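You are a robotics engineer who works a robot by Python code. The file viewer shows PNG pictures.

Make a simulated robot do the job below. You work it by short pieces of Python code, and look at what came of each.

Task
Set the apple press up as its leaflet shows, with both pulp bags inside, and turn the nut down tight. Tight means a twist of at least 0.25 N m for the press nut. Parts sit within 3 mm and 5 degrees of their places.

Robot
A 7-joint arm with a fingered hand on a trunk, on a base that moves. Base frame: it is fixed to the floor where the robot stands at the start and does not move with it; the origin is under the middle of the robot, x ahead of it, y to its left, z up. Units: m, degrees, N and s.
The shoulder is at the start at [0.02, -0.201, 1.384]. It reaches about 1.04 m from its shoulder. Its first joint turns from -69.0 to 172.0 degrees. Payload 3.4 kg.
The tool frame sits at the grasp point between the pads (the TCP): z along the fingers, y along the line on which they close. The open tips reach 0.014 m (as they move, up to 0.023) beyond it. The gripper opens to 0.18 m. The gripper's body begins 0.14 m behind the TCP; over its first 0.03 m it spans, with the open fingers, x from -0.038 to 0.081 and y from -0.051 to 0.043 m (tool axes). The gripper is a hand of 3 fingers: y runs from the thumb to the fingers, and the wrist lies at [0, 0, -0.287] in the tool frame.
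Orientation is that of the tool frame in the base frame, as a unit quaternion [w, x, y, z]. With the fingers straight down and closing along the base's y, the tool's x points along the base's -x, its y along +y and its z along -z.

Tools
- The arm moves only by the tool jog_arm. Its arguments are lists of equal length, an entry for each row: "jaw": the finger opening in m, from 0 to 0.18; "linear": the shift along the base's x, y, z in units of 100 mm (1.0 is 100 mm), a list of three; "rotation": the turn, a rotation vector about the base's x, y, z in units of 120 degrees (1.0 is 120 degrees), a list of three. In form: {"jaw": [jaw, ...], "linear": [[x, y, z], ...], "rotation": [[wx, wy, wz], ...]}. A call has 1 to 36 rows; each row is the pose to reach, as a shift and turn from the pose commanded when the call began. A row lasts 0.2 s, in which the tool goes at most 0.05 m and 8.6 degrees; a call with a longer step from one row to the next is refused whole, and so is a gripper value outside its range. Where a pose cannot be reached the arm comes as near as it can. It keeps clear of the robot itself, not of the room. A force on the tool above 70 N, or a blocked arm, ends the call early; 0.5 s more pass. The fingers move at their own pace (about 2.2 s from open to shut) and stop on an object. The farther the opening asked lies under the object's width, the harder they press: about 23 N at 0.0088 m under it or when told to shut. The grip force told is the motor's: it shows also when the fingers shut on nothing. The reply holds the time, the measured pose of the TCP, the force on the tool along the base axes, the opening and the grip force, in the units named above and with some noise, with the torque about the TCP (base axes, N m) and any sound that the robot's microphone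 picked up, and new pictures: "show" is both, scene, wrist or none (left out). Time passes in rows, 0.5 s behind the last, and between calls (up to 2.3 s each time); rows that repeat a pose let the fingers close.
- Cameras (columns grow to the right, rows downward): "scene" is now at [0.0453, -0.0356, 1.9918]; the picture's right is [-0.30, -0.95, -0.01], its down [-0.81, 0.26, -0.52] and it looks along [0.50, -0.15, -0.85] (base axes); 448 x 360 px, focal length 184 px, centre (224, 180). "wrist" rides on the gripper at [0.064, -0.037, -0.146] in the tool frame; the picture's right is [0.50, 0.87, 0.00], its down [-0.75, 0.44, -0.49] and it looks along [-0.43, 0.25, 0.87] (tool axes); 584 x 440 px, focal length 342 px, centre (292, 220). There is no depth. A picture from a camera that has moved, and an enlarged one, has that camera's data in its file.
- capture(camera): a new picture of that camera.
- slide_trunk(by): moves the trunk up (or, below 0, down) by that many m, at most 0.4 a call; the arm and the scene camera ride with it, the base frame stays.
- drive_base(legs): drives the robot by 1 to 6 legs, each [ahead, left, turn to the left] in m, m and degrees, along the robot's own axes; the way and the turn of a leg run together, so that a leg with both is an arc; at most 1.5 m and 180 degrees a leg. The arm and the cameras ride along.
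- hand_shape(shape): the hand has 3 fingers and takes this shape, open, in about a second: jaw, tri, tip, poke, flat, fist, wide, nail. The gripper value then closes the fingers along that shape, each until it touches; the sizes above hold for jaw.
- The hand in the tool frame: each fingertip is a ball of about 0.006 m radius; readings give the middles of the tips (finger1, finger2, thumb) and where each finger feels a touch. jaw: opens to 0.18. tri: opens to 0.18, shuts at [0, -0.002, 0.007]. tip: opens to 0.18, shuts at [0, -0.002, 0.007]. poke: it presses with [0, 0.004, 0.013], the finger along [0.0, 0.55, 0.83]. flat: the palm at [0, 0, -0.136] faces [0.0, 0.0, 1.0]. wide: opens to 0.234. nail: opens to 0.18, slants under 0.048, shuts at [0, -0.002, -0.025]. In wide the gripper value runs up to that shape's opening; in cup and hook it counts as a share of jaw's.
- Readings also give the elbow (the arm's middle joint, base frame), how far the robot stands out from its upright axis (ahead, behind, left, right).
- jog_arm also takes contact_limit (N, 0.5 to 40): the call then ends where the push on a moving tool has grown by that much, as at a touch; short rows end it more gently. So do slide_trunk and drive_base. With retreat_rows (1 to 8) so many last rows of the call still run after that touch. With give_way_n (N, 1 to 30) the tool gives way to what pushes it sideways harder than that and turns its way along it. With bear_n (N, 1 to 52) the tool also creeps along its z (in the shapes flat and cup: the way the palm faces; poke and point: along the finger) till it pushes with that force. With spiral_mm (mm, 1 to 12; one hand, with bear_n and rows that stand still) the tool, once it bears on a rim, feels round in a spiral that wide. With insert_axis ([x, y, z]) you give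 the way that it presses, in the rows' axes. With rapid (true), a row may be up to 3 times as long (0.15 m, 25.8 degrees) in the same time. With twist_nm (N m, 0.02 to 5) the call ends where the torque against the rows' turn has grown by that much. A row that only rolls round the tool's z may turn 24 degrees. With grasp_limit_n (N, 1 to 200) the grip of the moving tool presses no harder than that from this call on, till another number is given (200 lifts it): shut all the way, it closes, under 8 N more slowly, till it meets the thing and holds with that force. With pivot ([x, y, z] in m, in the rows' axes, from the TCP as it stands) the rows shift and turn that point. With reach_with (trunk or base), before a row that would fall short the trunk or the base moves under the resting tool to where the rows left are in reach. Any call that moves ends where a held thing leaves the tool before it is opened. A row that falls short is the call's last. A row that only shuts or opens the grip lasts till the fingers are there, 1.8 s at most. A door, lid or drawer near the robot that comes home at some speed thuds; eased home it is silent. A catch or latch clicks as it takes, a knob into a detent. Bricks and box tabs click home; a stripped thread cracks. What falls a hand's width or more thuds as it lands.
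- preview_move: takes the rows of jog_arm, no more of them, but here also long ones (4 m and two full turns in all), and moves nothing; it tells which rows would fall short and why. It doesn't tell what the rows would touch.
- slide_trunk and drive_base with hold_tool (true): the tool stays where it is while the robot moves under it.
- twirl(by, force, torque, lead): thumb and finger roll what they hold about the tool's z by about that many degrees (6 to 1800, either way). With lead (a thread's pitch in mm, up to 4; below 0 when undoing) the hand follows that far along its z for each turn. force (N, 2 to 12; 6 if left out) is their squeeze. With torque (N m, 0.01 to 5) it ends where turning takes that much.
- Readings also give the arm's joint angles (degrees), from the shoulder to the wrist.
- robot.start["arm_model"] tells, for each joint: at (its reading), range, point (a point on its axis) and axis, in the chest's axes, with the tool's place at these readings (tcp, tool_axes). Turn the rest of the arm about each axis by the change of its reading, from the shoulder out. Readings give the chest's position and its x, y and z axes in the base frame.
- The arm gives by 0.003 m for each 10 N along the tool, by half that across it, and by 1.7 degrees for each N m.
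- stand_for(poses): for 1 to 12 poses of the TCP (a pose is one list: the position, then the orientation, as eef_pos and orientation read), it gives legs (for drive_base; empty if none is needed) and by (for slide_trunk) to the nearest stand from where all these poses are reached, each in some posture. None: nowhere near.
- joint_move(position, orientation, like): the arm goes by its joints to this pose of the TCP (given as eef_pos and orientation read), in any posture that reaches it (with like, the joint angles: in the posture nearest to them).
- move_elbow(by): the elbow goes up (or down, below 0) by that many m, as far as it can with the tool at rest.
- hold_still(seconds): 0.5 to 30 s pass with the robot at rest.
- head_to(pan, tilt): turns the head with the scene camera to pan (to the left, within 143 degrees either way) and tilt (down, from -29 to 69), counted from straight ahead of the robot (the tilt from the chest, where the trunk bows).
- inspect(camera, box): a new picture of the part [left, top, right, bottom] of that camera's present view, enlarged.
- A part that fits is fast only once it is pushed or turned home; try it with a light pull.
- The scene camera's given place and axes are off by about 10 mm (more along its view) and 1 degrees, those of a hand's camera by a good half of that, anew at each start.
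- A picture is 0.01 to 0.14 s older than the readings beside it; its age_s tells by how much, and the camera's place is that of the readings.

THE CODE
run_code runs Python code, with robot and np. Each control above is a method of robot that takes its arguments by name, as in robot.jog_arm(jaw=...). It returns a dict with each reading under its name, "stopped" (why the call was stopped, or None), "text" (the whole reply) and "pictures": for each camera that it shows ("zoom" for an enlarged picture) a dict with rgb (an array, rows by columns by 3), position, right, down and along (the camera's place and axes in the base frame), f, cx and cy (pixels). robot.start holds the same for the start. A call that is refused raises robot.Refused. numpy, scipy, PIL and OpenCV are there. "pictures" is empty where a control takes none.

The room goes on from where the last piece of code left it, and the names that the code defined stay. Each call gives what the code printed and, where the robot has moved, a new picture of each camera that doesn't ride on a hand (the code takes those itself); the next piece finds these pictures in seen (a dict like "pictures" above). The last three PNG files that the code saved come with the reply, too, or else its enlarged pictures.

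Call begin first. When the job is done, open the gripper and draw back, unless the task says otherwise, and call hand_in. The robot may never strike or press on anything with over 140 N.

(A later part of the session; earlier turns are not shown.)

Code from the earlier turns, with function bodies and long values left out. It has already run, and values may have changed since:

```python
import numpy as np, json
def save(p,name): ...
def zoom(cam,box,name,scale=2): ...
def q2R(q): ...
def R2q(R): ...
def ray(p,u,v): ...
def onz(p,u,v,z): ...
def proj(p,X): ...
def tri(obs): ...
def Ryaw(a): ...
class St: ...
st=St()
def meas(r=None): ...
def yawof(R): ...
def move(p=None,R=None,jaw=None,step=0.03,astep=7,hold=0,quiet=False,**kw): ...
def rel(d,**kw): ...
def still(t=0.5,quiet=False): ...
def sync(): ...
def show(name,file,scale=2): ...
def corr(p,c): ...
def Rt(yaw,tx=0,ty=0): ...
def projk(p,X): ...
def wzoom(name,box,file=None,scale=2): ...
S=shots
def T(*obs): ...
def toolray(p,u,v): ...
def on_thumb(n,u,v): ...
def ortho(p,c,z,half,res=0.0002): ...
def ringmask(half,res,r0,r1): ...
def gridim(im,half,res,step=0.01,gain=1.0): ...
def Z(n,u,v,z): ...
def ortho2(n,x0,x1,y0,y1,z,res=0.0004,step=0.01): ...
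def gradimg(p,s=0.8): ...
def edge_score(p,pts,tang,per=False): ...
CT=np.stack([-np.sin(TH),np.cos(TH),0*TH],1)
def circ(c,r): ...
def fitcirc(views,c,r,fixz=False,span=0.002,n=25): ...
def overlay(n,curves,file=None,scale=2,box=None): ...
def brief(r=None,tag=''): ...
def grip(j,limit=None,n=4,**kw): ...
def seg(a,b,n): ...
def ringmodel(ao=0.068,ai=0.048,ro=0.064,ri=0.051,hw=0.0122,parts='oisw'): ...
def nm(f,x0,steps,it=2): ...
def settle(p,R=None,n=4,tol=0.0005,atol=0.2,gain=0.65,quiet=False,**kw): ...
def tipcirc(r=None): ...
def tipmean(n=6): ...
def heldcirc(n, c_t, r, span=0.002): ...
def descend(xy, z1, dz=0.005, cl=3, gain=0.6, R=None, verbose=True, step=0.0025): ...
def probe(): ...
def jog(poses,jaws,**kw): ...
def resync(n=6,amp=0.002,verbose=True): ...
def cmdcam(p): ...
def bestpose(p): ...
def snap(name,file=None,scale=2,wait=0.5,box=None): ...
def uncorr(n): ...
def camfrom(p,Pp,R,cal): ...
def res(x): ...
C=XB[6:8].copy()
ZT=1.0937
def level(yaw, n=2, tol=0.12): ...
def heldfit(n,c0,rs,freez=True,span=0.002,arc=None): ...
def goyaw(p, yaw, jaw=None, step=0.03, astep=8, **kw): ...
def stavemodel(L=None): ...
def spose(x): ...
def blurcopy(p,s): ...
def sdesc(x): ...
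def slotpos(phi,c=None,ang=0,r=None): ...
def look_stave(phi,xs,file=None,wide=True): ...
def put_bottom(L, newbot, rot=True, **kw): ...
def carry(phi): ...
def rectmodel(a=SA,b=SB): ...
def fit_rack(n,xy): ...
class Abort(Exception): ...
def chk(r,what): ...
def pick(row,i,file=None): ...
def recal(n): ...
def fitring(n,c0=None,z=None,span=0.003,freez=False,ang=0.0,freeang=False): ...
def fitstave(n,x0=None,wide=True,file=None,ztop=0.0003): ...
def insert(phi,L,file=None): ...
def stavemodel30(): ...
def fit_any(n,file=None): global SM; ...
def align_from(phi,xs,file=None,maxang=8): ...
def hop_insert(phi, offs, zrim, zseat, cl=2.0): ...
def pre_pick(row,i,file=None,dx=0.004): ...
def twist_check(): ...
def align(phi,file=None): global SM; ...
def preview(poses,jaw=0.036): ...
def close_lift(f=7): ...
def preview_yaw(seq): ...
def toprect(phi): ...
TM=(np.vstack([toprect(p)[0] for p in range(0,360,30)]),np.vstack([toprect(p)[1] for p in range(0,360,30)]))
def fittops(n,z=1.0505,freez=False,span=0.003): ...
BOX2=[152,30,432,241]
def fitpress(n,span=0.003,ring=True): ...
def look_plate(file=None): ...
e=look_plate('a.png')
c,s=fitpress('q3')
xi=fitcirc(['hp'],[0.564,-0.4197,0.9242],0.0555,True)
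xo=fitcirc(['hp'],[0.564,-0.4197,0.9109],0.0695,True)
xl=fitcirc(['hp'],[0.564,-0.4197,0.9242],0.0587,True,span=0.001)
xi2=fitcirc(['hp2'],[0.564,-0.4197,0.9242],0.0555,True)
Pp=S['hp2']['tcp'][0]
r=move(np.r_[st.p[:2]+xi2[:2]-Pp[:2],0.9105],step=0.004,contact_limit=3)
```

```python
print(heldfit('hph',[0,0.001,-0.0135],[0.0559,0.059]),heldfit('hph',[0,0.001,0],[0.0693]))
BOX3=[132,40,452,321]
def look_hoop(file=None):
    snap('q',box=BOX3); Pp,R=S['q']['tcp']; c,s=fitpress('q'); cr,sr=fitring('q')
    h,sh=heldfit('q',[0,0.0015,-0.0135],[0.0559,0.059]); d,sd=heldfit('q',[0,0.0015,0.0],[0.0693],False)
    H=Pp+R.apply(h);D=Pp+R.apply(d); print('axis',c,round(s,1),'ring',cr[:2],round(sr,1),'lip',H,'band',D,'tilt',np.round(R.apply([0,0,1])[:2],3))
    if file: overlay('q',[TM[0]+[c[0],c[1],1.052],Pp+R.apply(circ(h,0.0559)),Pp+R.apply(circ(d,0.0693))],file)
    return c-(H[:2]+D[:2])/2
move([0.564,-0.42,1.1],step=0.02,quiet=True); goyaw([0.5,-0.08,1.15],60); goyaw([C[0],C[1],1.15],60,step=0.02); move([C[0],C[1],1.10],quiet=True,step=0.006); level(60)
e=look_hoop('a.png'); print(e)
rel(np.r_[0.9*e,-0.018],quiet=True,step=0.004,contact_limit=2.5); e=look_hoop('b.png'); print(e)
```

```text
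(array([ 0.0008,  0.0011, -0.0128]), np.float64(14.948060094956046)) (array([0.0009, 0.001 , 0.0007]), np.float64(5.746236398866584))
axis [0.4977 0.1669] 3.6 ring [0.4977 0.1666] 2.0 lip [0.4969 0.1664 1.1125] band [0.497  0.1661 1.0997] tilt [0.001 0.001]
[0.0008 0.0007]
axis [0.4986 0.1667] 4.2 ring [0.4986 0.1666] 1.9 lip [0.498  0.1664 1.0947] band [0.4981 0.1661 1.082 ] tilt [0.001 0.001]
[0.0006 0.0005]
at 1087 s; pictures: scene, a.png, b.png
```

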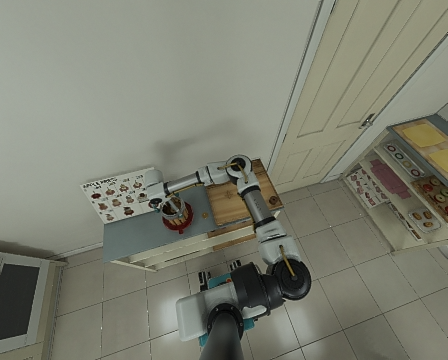

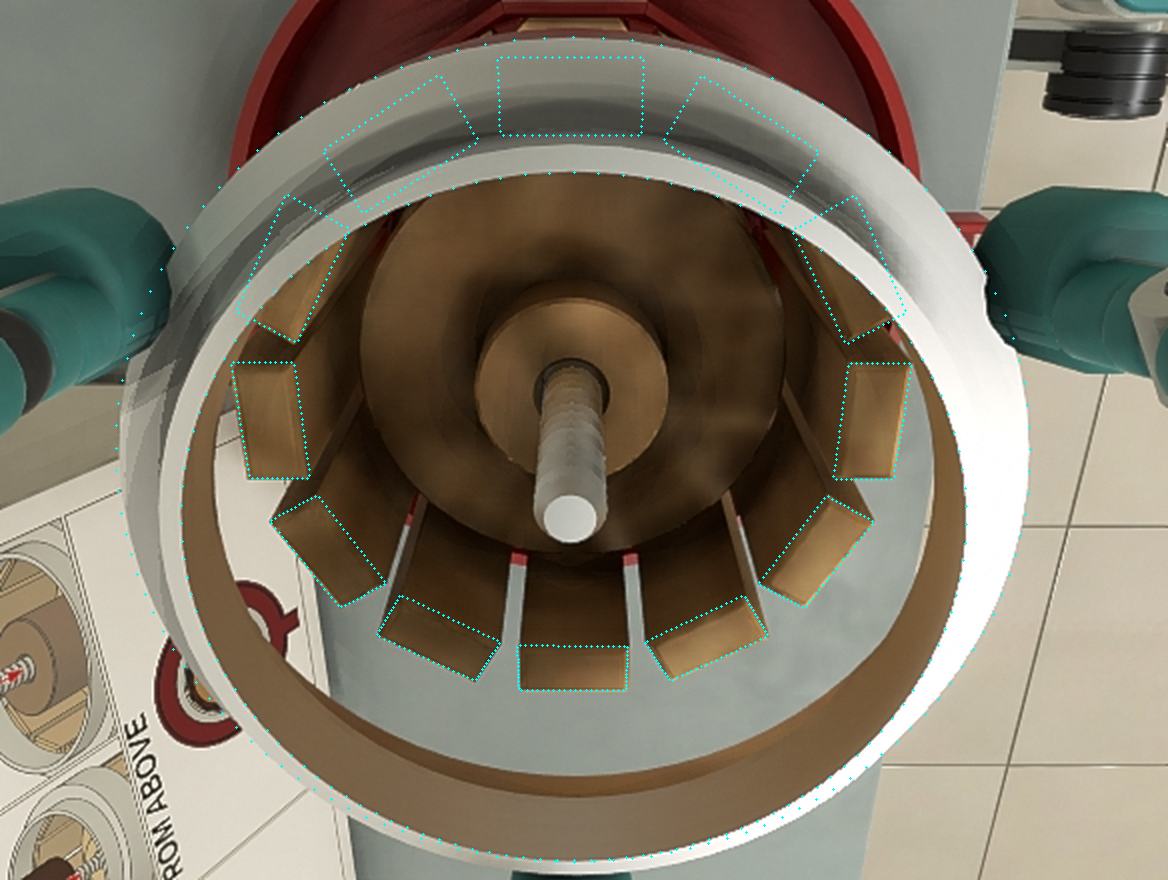

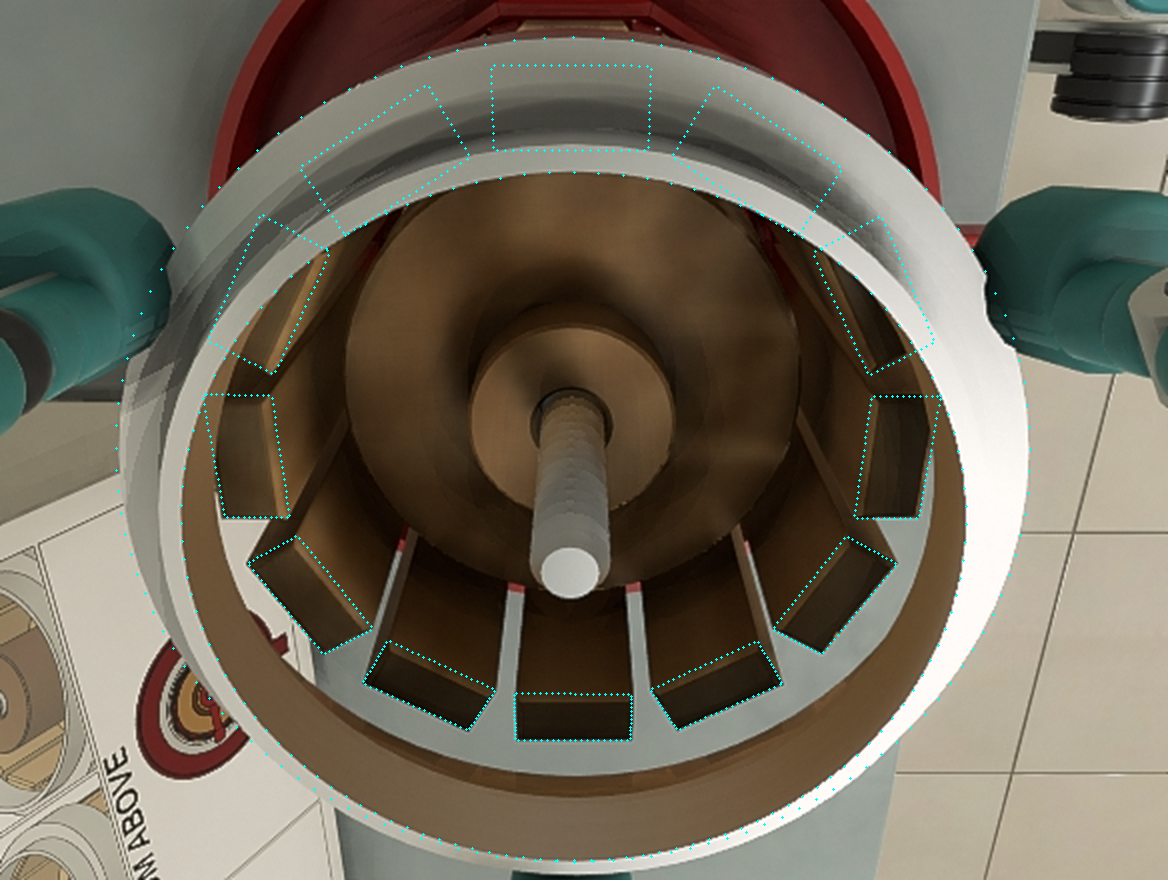

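```python
rel(np.r_[0.8*e,-0.002],quiet=True)
r=move(np.r_[st.p[:2],1.048],step=0.0015,contact_limit=3); still(); e=look_hoop('a.png'); print(e)
```

```text
p [0.5013 0.1673 1.058 ] yaw 60.0 z [-0.001  0.002] F [-0.7, 0.0, 0.3] T [-0.01, 0.02, 0.03] gap 0.131 g 14.2 | stop: stopped in row 18: the force on the tool changed by as much 
     touch: [[0.0601, 0.0357, 0.0065], [-0.0604, 0.0367, 0.0073], [0.0006, -0.0668, 0.0061]]
 p [0.5008 0.1662 1.0581] yaw 60.0 z [0.002 0.001] F [-0.29, -0.49, 0.19] T [0.01, -0.02, 0.04] gap 0.131 g 14.3 | stop: 
     touch: [[0.0602, 0.0354, 0.0069], [-0.0602, 0.0362, 0.0074], [-0.0006, -0.0669, 0.0052]]
axis [0.4982 0.1659] 2.3 ring [0.4984 0.1658] 2.0 lip [0.498  0.1665 1.0708] band [0.498  0.1662 1.0579] tilt [0.001 0.001]
[ 0.0002 -0.0005]
at 1093 s; pictures: scene, a.png
```

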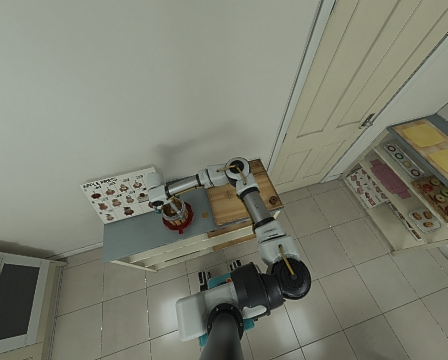

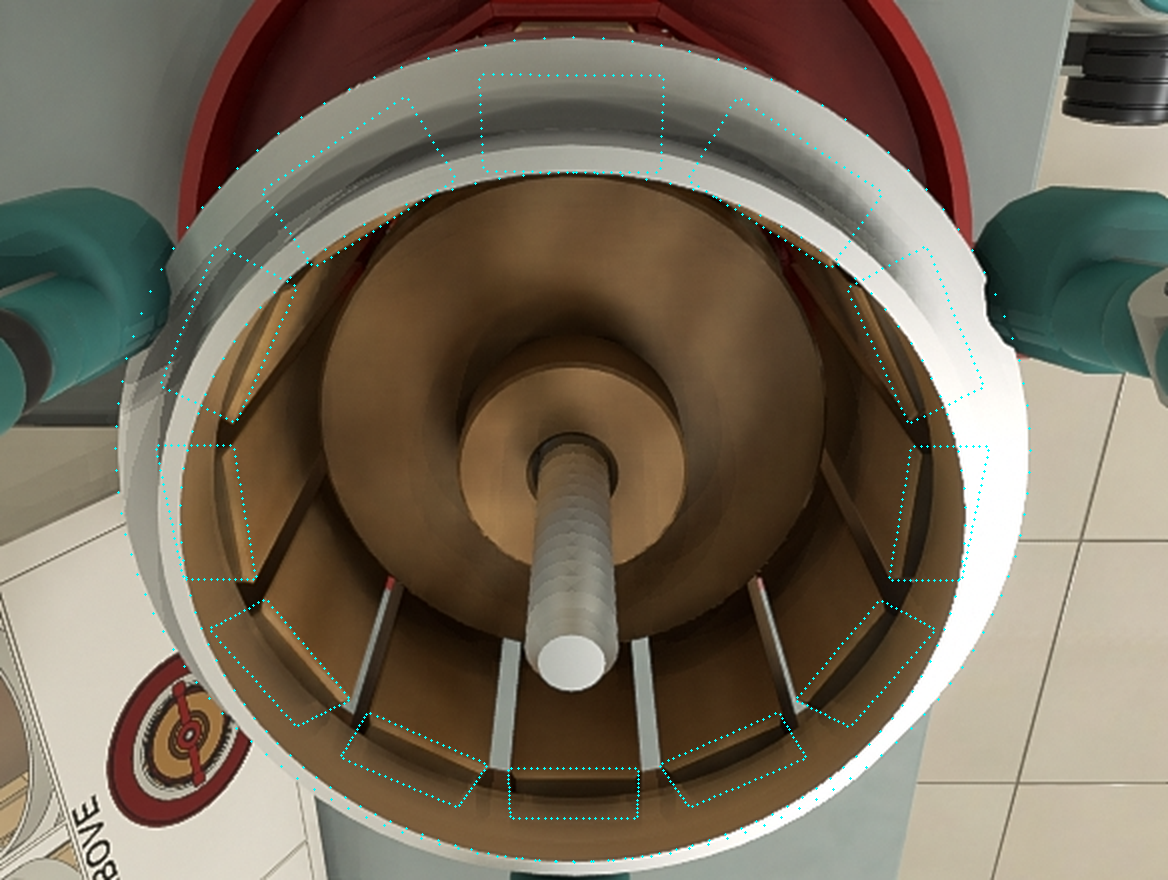

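```python
r=rel([0,0,-0.005],step=0.001,contact_limit=6); still()
move(jaw=0.16,hold=2); rel([0,0,0.04],step=0.008,quiet=True); move(np.r_[st.p[:2],1.15],quiet=True)
snap('q4','a.png',box=[152,20,432,231]); cr,_=fitring('q4'); print(cr,fitcirc(['q4'],[cr[0],cr[1],1.0708],0.0559,True))
goyaw([0.47,-0.1,1.16],0,jaw=0.075); goyaw([0.4297,-0.4565,1.05],0); move([0.4297,-0.4565,0.965],quiet=True,step=0.015); level(0); snap('bk',box=[152,80,432,291])
xb=fitcirc(['bk'],[0.4297,-0.4565,0.9261],0.0255,True); xbh=fitcirc(['bk'],[0.4297,-0.4565,0.9261],0.007,True,span=0.0015); print(xb,xbh,S['bk']['tcp'][0],st.p)
overlay('bk',[circ(xb[:3],xb[3]),circ([xb[0],xb[1],0.889],xb[3])],'b.png')
```

```text
p [0.5012 0.1665 1.058 ] yaw 60.0 z [0.002 0.001] F [-0.8, -0.5, 1.0] T [-0.01, 0.03, 0.05] gap 0.1309 g 14.2 | stop: stopped in row 5: the force on the tool changed by as much a
     touch: [[0.0598, 0.0352, 0.0072], [-0.0599, 0.0361, 0.007], [-0.0006, -0.0674, 0.0059]]
 p [0.5008 0.1662 1.0581] yaw 60.0 z [0.002 0.001] F [0.1, -0.45, 0.86] T [-0.02, 0.06, 0.04] gap 0.131 g 13.9 | stop: 
     touch: [[0.0599, 0.0358, 0.0064], [-0.0605, 0.0362, 0.0066], [-0.0003, -0.0675, 0.0061]]
 p [0.5006 0.1672 1.0573] yaw 60.0 z [0.001 0.003] F [-0.01, -0.05, 0.18] T [0.04, 0.02, 0.01] gap 0.1597 g 0.1 | stop: 
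[0.4986 0.1659 0.    ] [0.4986 0.167  1.0708 0.0558]
[ 0.428  -0.4598  0.9261  0.0254] [ 0.4279 -0.4599  0.9261  0.0068] [ 0.4295 -0.4564  0.964 ] [ 0.4297 -0.4565  0.965 ]
at 1110 s; pictures: scene, a.png, b.png
```

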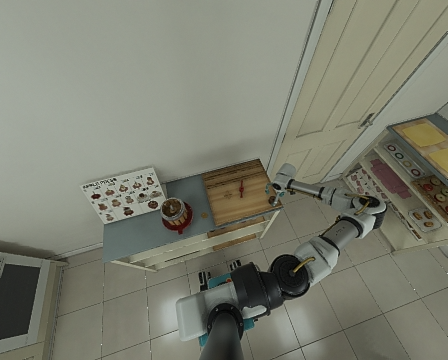

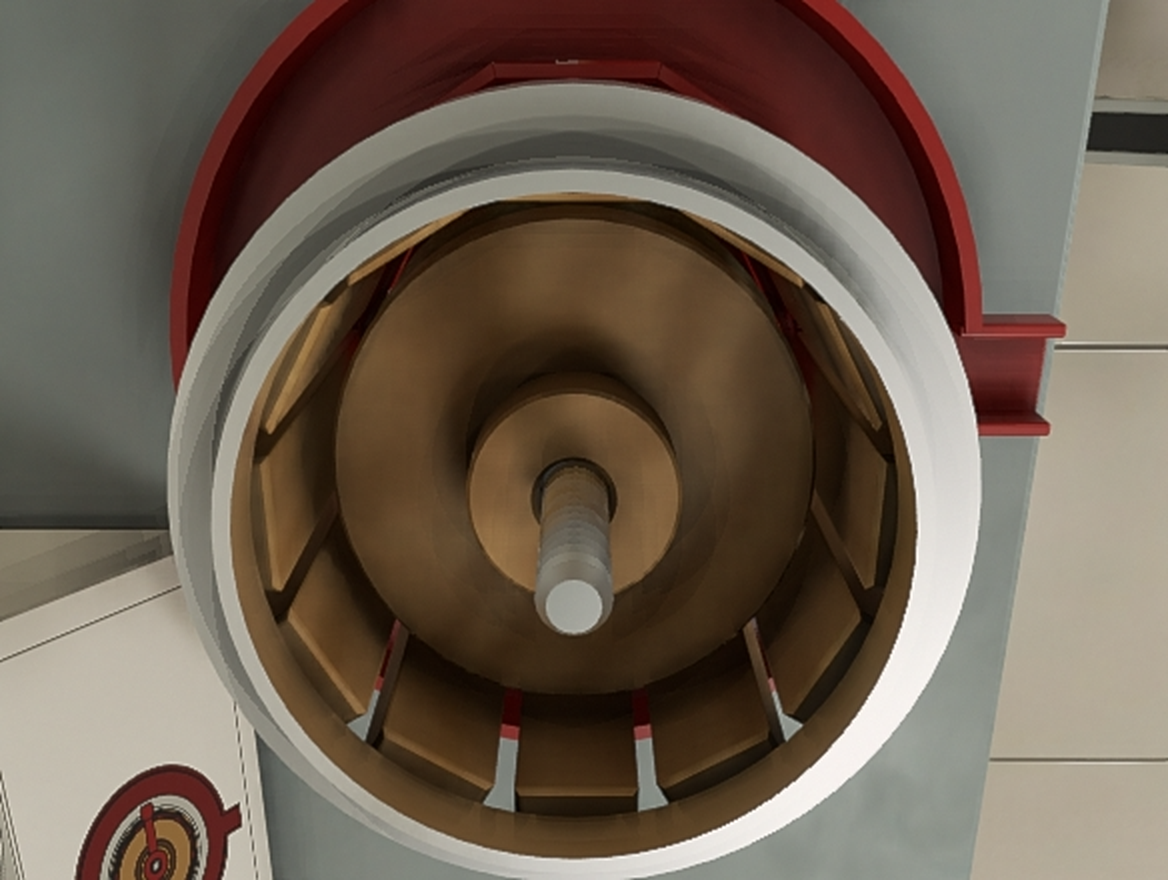

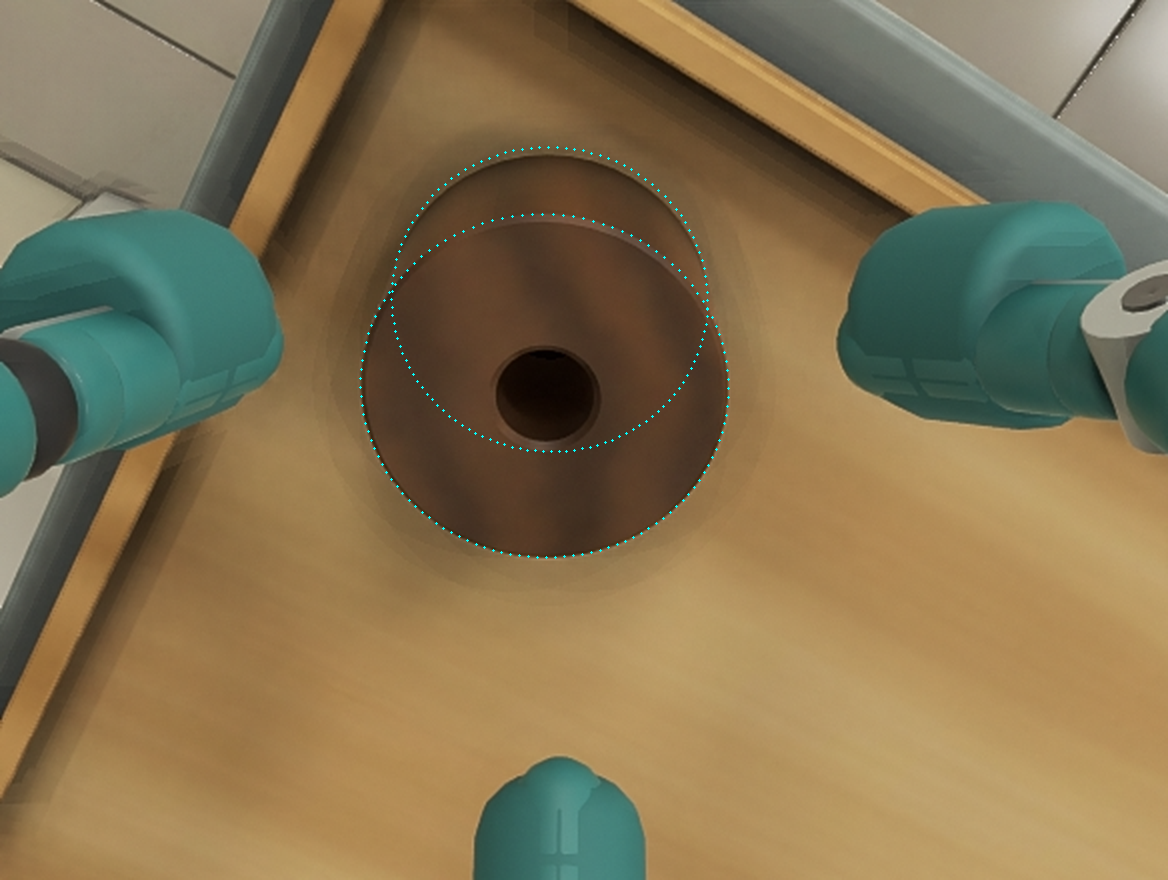

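```python
xb=fitcirc(['bk'],[0.429,-0.459,0.9233],0.0257,True); print(xb); Pp=S['bk']['tcp'][0]
r=move(np.r_[st.p[:2]+xb[:2]-Pp[:2],0.9225],step=0.005,contact_limit=3)
if not r['stopped']:
    grip(0.03,10); still(); zbk=st.p[2]
    rel([0,0,0.03],step=0.006); still(1); snap('bkh',box=[152,80,432,291])
    h,s=heldfit('bkh',[0,0,-0.001],[xb[3]]); hb,sb=heldfit('bkh',[0,0,0.033],[xb[3]],False,arc=(-30,70)); print(h,s,hb,sb); Pp,R=S['bkh']['tcp']
    overlay('bkh',[Pp+R.apply(circ(h,xb[3])),Pp+R.apply(circ(hb,xb[3]))],'a.png')
```

```text
[ 0.4291 -0.4593  0.9233  0.0258]
 p [ 0.4301 -0.4605  0.9213] yaw -0.0 z [0.004 0.002] F [-0.7, 0.2, 0.1] T [-0.02, 0.01, 0.01] gap 0.0749 g 0.1 | stop: 
 p [ 0.4301 -0.4606  0.921 ] yaw -0.0 z [0.004 0.002] F [0.01, -0.11, -0.11] T [-0.01, 0.0, -0.03] gap 0.0465 g 9.4 | stop: 
     touch: [[0.0199, 0.0122, 0.0071], [-0.0235, 0.0134, 0.007], [-0.0015, -0.0233, 0.0065]]
   tips [[0.0239, 0.0126, 0.0064], [-0.0262, 0.0152, 0.0073], [-0.0003, -0.027, 0.0066]]
 p [ 0.4302 -0.4606  0.921 ] yaw -0.0 z [0.004 0.002] F [-0.02, 0.05, -0.21] T [0.01, 0.02, 0.01] gap 0.0458 g 9.9 | stop: 
     touch: [[0.0203, 0.0113, 0.0068], [-0.0228, 0.0134, 0.0068], [-0.0006, -0.0227, 0.0065]]
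 p [ 0.4291 -0.4592  0.9507] yaw -0.0 z [0.006 0.002] F [0.5, -0.8, -0.9] T [0.05, -0.03, 0.02] gap 0.0452 g 10.3 | stop: 
     touch: [[0.0205, 0.0129, 0.007], [-0.0229, 0.0118, 0.0062], [-0.0012, -0.0224, 0.0064]]
 p [ 0.4293 -0.4592  0.9507] yaw -0.0 z [0.006 0.   ] F [-0.15, 0.07, -0.39] T [0.04, 0.02, 0.01] gap 0.045 g 10.4 | stop: 
     touch: [[0.0203, 0.0133, 0.0065], [-0.0227, 0.0135, 0.0073], [-0.0015, -0.0227, 0.0062]]
[-0.0011  0.0024 -0.0028] 4.760213222111053 [-0.0013  0.0024  0.033 ] 4.437583930046609
at 1118 s; pictures: scene, a.png
```

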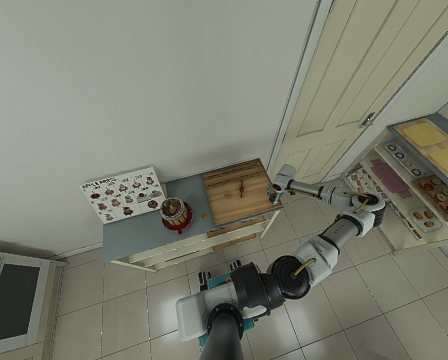

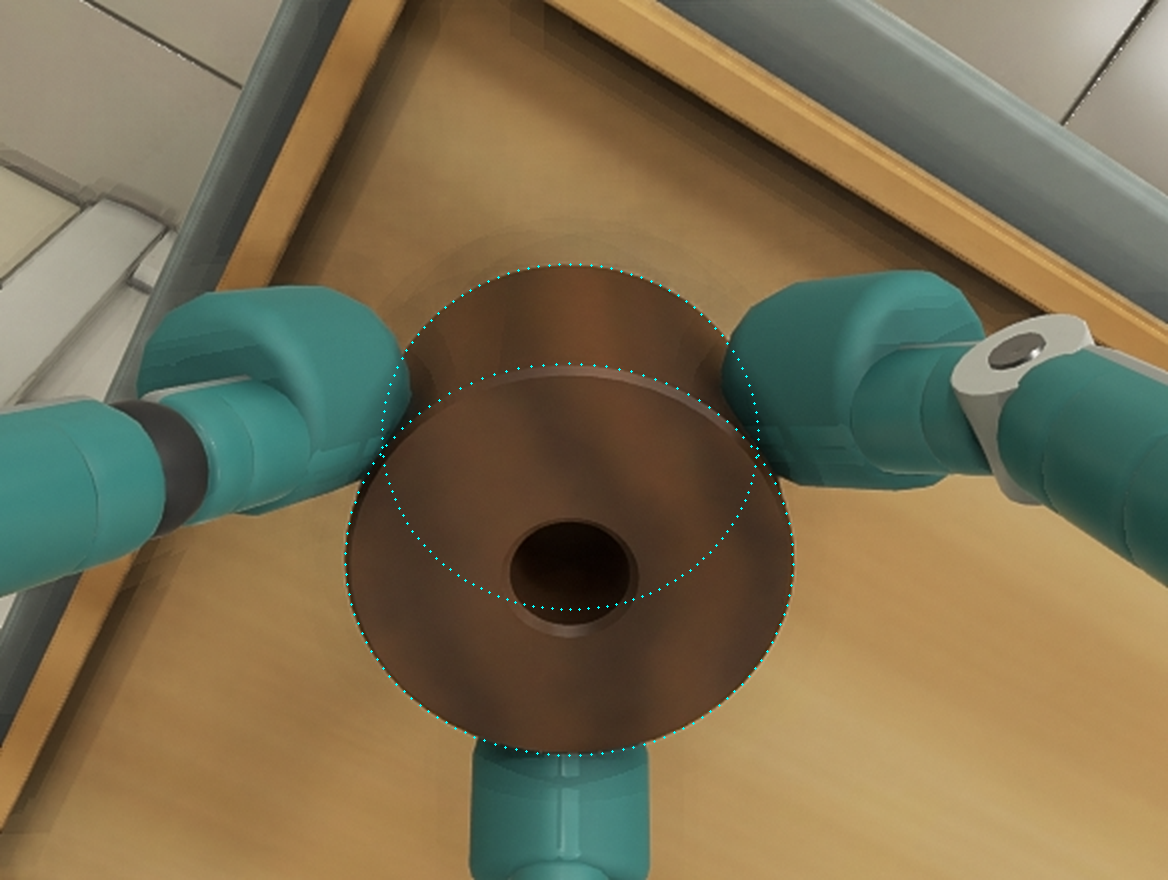

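```python
def fithoop(n,z=1.0705):
    f=lambda x:-sum(edge_score(S[n],circ([x[0],x[1],zz],r),CT) for zz,r in((z,0.0559),(z,0.059),(z-0.0135,0.0693)))
    g=np.arange(-0.003,0.0031,0.0004); x0=min(([C[0]+a,C[1]+b] for a in g for b in g),key=f); return nm(f,x0,[.0003]*2,1)
def fittip(n,c):
    f=lambda x:-edge_score(S[n],circ([x[0],x[1],ZT],0.00425),CT)
    g=np.arange(-0.0015,0.0016,0.00025); x0=min(([c[0]+a,c[1]+b] for a in g for b in g),key=f); return nm(f,x0,[.0002]*2,1)
print('hoop',fithoop('q4'),'tip',fittip('q4',C),'ring',fitring('q4'))
def look_block(file=None):
    snap('q',box=BOX2); c,s=fithoop('q'); cr,sr=fitring('q'); Pp,R=S['q']['tcp']
    h,_=heldfit('q',[-0.0011,0.0024,-0.0028],[0.0258],False); hb,_=heldfit('q',[-0.0013,0.0024,0.033],[0.0258],False,arc=(-30,70))
    H=Pp+R.apply(h);D=Pp+R.apply(hb); print('hoop',c,round(s,1),'ring',cr[:2],'top',H,'bottom',D,'tilt',np.round(R.apply([0,0,1])[:2],3))
    if file: overlay('q',[circ([c[0],c[1],1.0705],0.0559),Pp+R.apply(circ(h,0.0258)),Pp+R.apply(circ(hb,0.0258))],file)
    return (c+cr[:2])/2-D[:2]
move([0.4297,-0.4565,1.1],step=0.02,quiet=True); goyaw([0.48,-0.05,1.16],15); goyaw([C[0],C[1],1.16],15,step=0.02); move([C[0],C[1],1.138],quiet=True,step=0.005); level(15)
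e=look_block(); print(e)
rel(np.r_[0.9*e,-0.003],quiet=True); e=look_block('a.png'); print(e)
```

```text
hoop (array([0.4985, 0.1671]), np.float64(20.617653189938714)) tip (array([0.4985, 0.1656]), np.float64(7.325396523200747)) ring (array([0.4986, 0.1659, 0.    ]), np.float64(2.298493336937092))
hoop [0.4978 0.1675] 12.9 ring [0.4981 0.1661] top [0.4995 0.1686 1.1395] bottom [0.5    0.1691 1.1037] tilt [-0.002 -0.003]
[-0.002  -0.0023]
hoop [0.4982 0.1671] 12.9 ring [0.4985 0.1657] top [0.4982 0.1655 1.1367] bottom [0.4987 0.1659 1.1009] tilt [-0.002 -0.004]
[-0.0004  0.0005]
at 1132 s; pictures: scene, a.png
```

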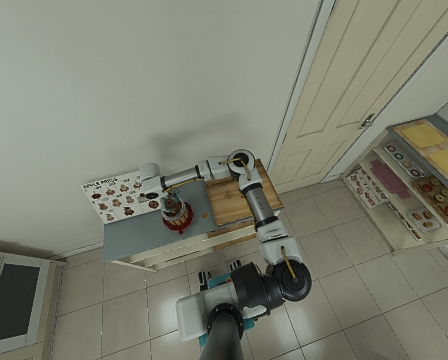

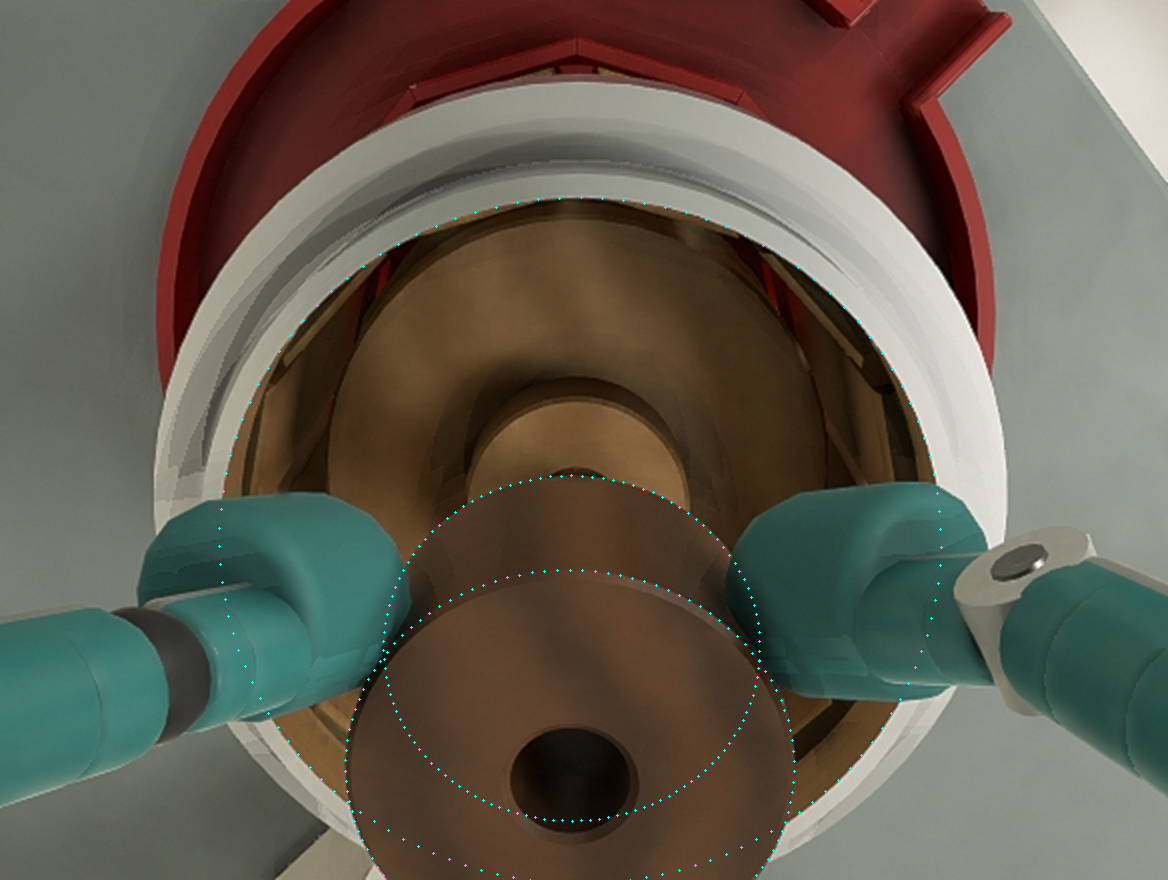

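```python
HOFF=np.array([-0.0003,0.0014])
r=move(np.r_[st.p[:2],1.063],step=0.002,contact_limit=2.5); still(); snap('q5','a.png',box=[152,80,432,291])
```

```text
p [0.4975 0.1635 1.0676] yaw 14.9 z [-0.002 -0.002] F [-0.2, 0.4, 0.5] T [0.02, 0.02, 0.02] gap 0.0461 g 9.7 | stop: stopped in row 36: the force on the tool changed by as much 
     touch: [[0.0197, 0.0118, 0.0068], [-0.0235, 0.0134, 0.007], [-0.0012, -0.023, 0.0061]]
 p [0.4973 0.1635 1.0676] yaw 14.9 z [-0.002 -0.002] F [0.05, -0.24, 0.96] T [-0.01, -0.02, -0.02] gap 0.0461 g 10.4 | stop: 
     touch: [[0.021, 0.0123, 0.0067], [-0.0224, 0.0136, 0.0066], [-0.0011, -0.0231, 0.0058]]
at 1141 s; pictures: scene, a.png
```

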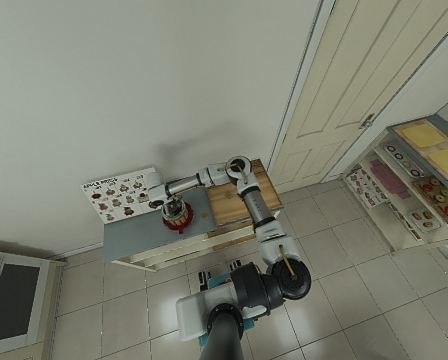

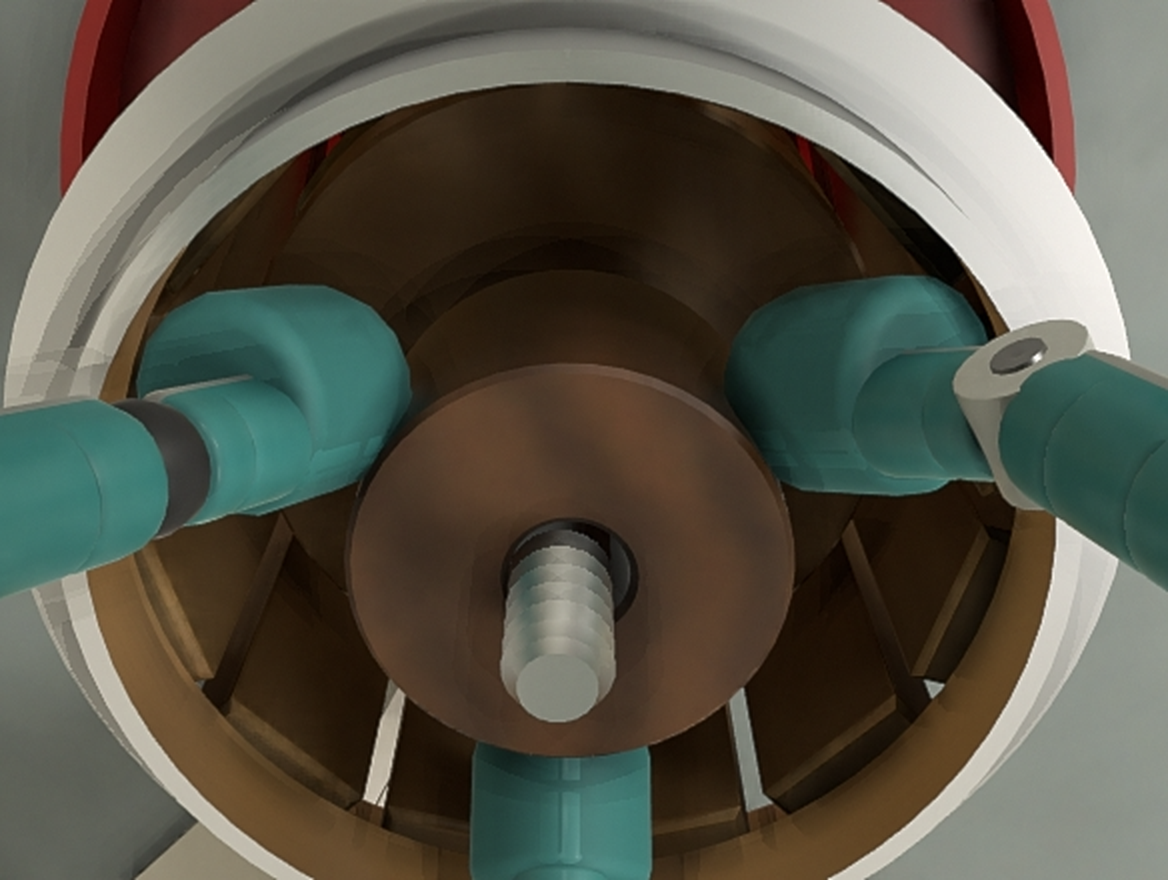

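```python
move(jaw=0.058,hold=2); rel([0,0,0.04],step=0.005,contact_limit=3,quiet=True); move(np.r_[st.p[:2],1.14],jaw=0.08,quiet=True)
snap('q6','a.png',box=[212,100,372,220]); t,_=fittip('q6',C); print(t,fitring('q6'))
for z in (1.069,1.071): print(fitcirc(['q6'],[t[0],t[1],z],0.0258,True))
goyaw([0.4707,0.004,1.14],-20)
st.r=robot.hand_shape(shape='nail'); move(jaw=0.048,hold=3); print(st.r['fingertips'])
move([0.4707,0.004,0.90],step=0.01,contact_limit=3); level(-20); snap('w',box=[192,110,392,261])
xw=fitcirc(['w'],[0.4707,0.004,0.884],0.0195,True); xwh=fitcirc(['w'],[0.4707,0.004,0.884],0.007,True); print(xw,xwh,S['w']['tcp'][0],st.p)
overlay('w',[circ(xw[:3],xw[3]),circ([xw[0],xw[1],0.881],xw[3])],'b.png'); snap('w1','c.png')
```

```text
p [0.4967 0.1631 1.0693] yaw 14.9 z [-0.002 -0.002] F [-0.16, 0.15, 0.08] T [-0.01, 0.0, -0.02] gap 0.0582 g 0.0 | stop: 
[0.4987 0.1663] (array([0.4988, 0.167 , 0.    ]), np.float64(0.7296271256340052))
[0.4983 0.1673 1.069  0.0263]
[0.4977 0.1668 1.071  0.026 ]
 p [0.4703 0.0055 1.1395] yaw -20.0 z [-0.001  0.004] F [0.04, 0.06, -0.1] T [-0.02, -0.05, 0.01] gap 0.0482 g 0.0 | stop: 
[[0.0259, 0.015, -0.0248], [-0.0255, 0.0154, -0.0247], [-0.0003, -0.0297, -0.0244]]
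 p [0.4709 0.0018 0.9008] yaw -20.0 z [-0.001  0.004] F [0.4, -0.6, -0.3] T [0.0, 0.02, -0.02] gap 0.0482 g 0.1 | stop: 
[0.4685 0.0042 0.884  0.0196] [0.4688 0.0043 0.884  0.0067] [0.4714 0.0038 0.9002] [0.4707 0.004  0.9   ]
at 1165 s; pictures: scene, a.png, b.png, c.png
```

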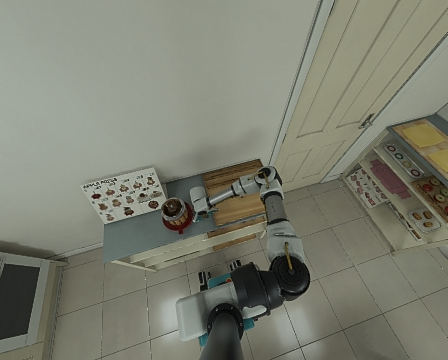

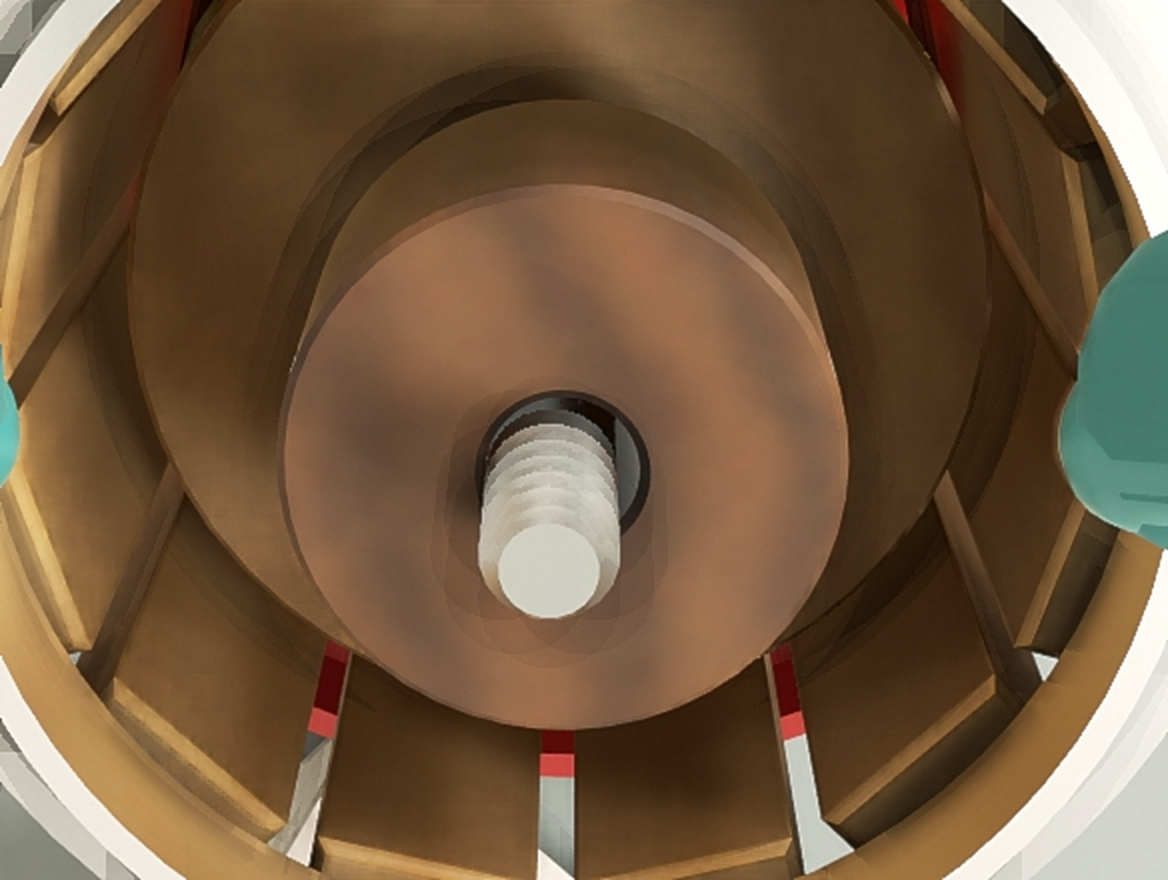

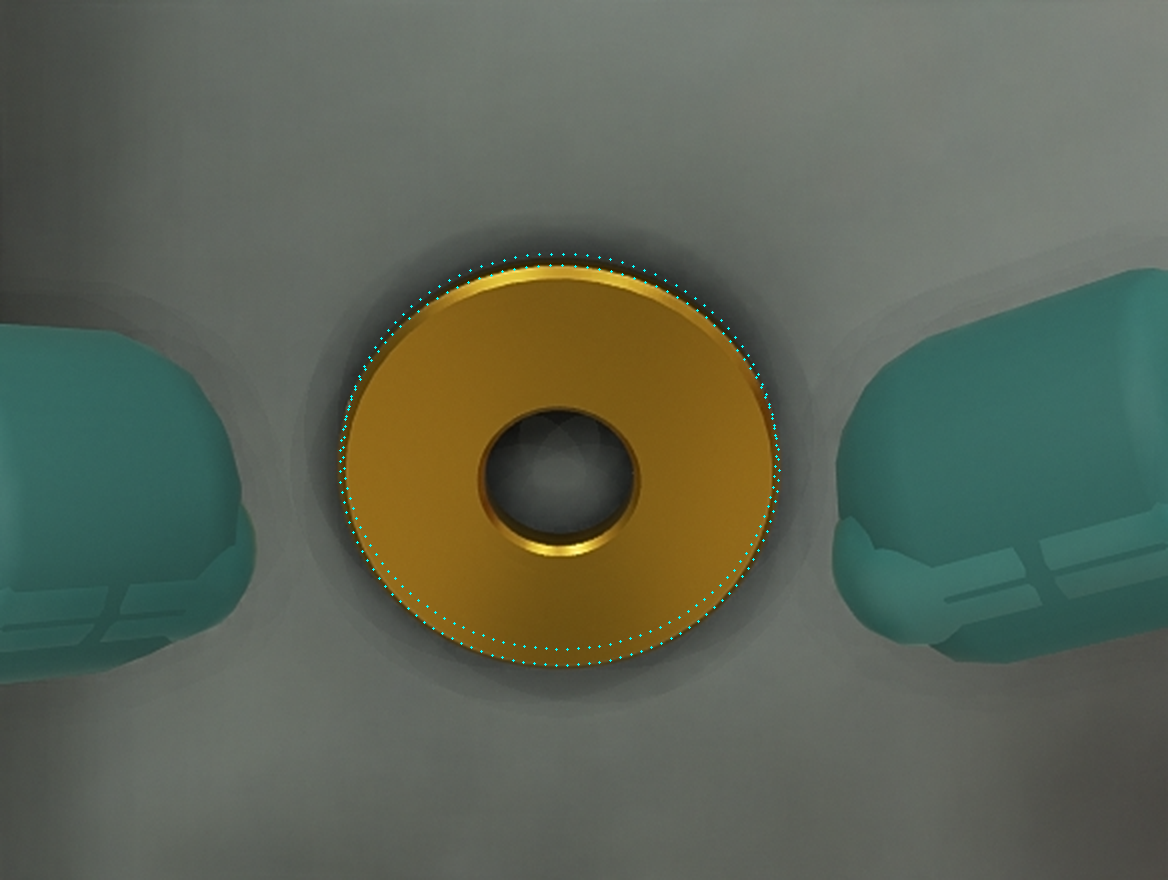

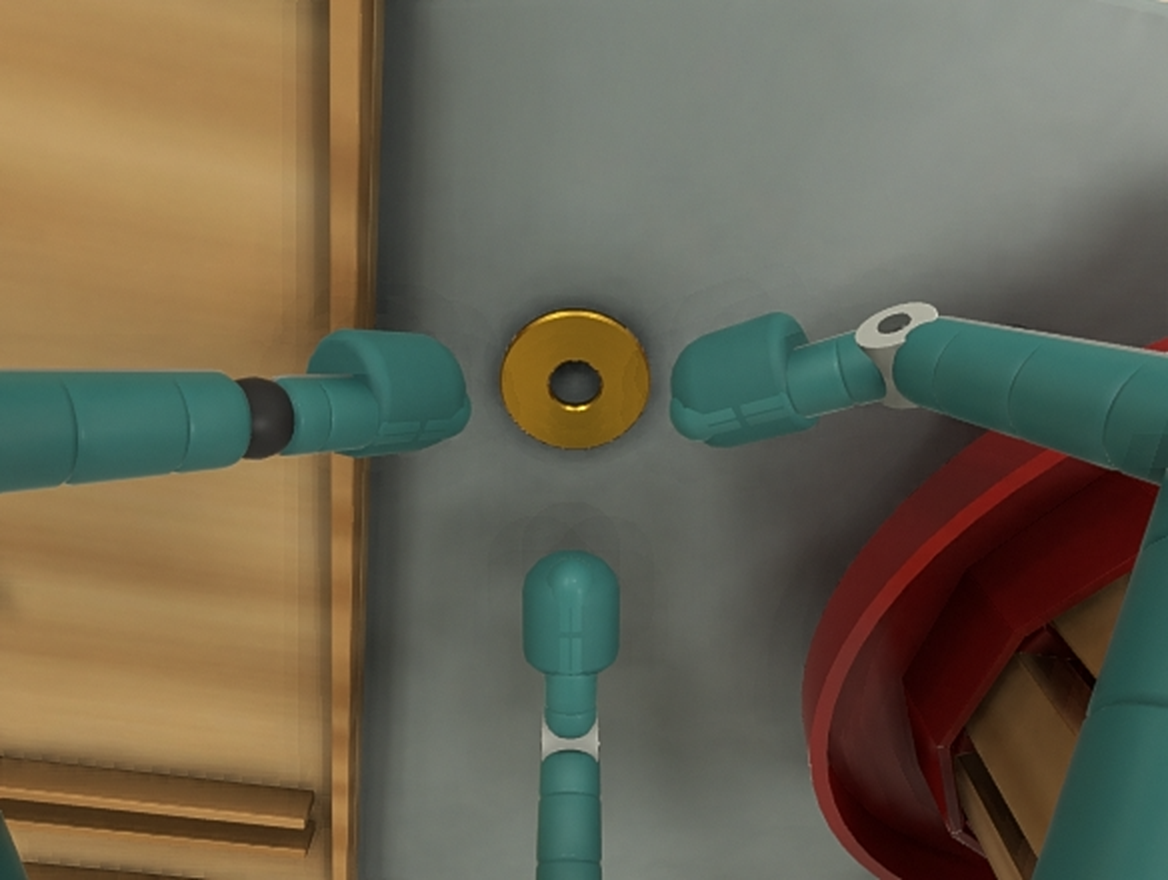

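```python
rel([-0.0021,0.0003,-0.028],step=0.004,contact_limit=2.5)
snap('w2','a.png',box=[192,130,392,281]); xw=fitcirc(['w2'],[0.4695,0.004,0.8835],0.0195,True); Pp=S['w2']['tcp'][0]; print(xw,Pp)
e=xw[:2]-Pp[:2]; rel(np.r_[0.8*e,-0.003],quiet=True)
r=rel([0,0,-0.012],step=0.001,contact_limit=2)
r=jog([(st.p,st.R)]*4,[0.048]*4,bear_n=3); brief(r)
r=jog([(st.p,st.R)]*6,[0.0]*6,bear_n=3,grasp_limit_n=5); brief(r); print(r['fingertips'])
snap('w3','b.png',box=[192,130,392,281],wait=0)
```

```text
p [0.469  0.0046 0.8721] yaw -20.0 z [ 0.005 -0.005] F [-0.3, 0.0, -0.1] T [0.02, 0.02, -0.01] gap 0.0482 g 0.0 | stop: 
[0.4691 0.0038 0.8835 0.0191] [0.4688 0.0049 0.8721]
 p [0.4698 0.0039 0.8637] yaw -20.0 z [ 0.005 -0.007] F [0.1, 1.0, 0.5] T [-0.02, 0.0, -0.01] gap 0.0479 g 0.0 | stop: stopped in row 10: the force on the tool changed by as much 
 p [0.4694 0.0042 0.8635] yaw -20.0 z [ 0.005 -0.007] F [0.36, 0.03, 2.04] T [-0.1, 0.04, -0.04] gap 0.0479 g 0.0 | stop: 
     touch: [-, -, [0.0008, -0.0296, -0.0175]]
 p [0.4681 0.0048 0.862 ] yaw -19.9 z [ 0.005 -0.007] F [-0.13, 0.33, 2.65] T [-0.03, -0.01, -0.01] gap 0.0331 g 4.9 | stop: 
     touch: [[0.0154, 0.0108, -0.019], [-0.0174, 0.0063, -0.0201], [-0.0031, -0.0188, -0.0213]]
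[[0.0202, 0.0103, -0.0252], [-0.0196, 0.011, -0.0249], [0.0004, -0.0199, -0.0261]]
at 1174 s; pictures: scene, a.png, b.png
```

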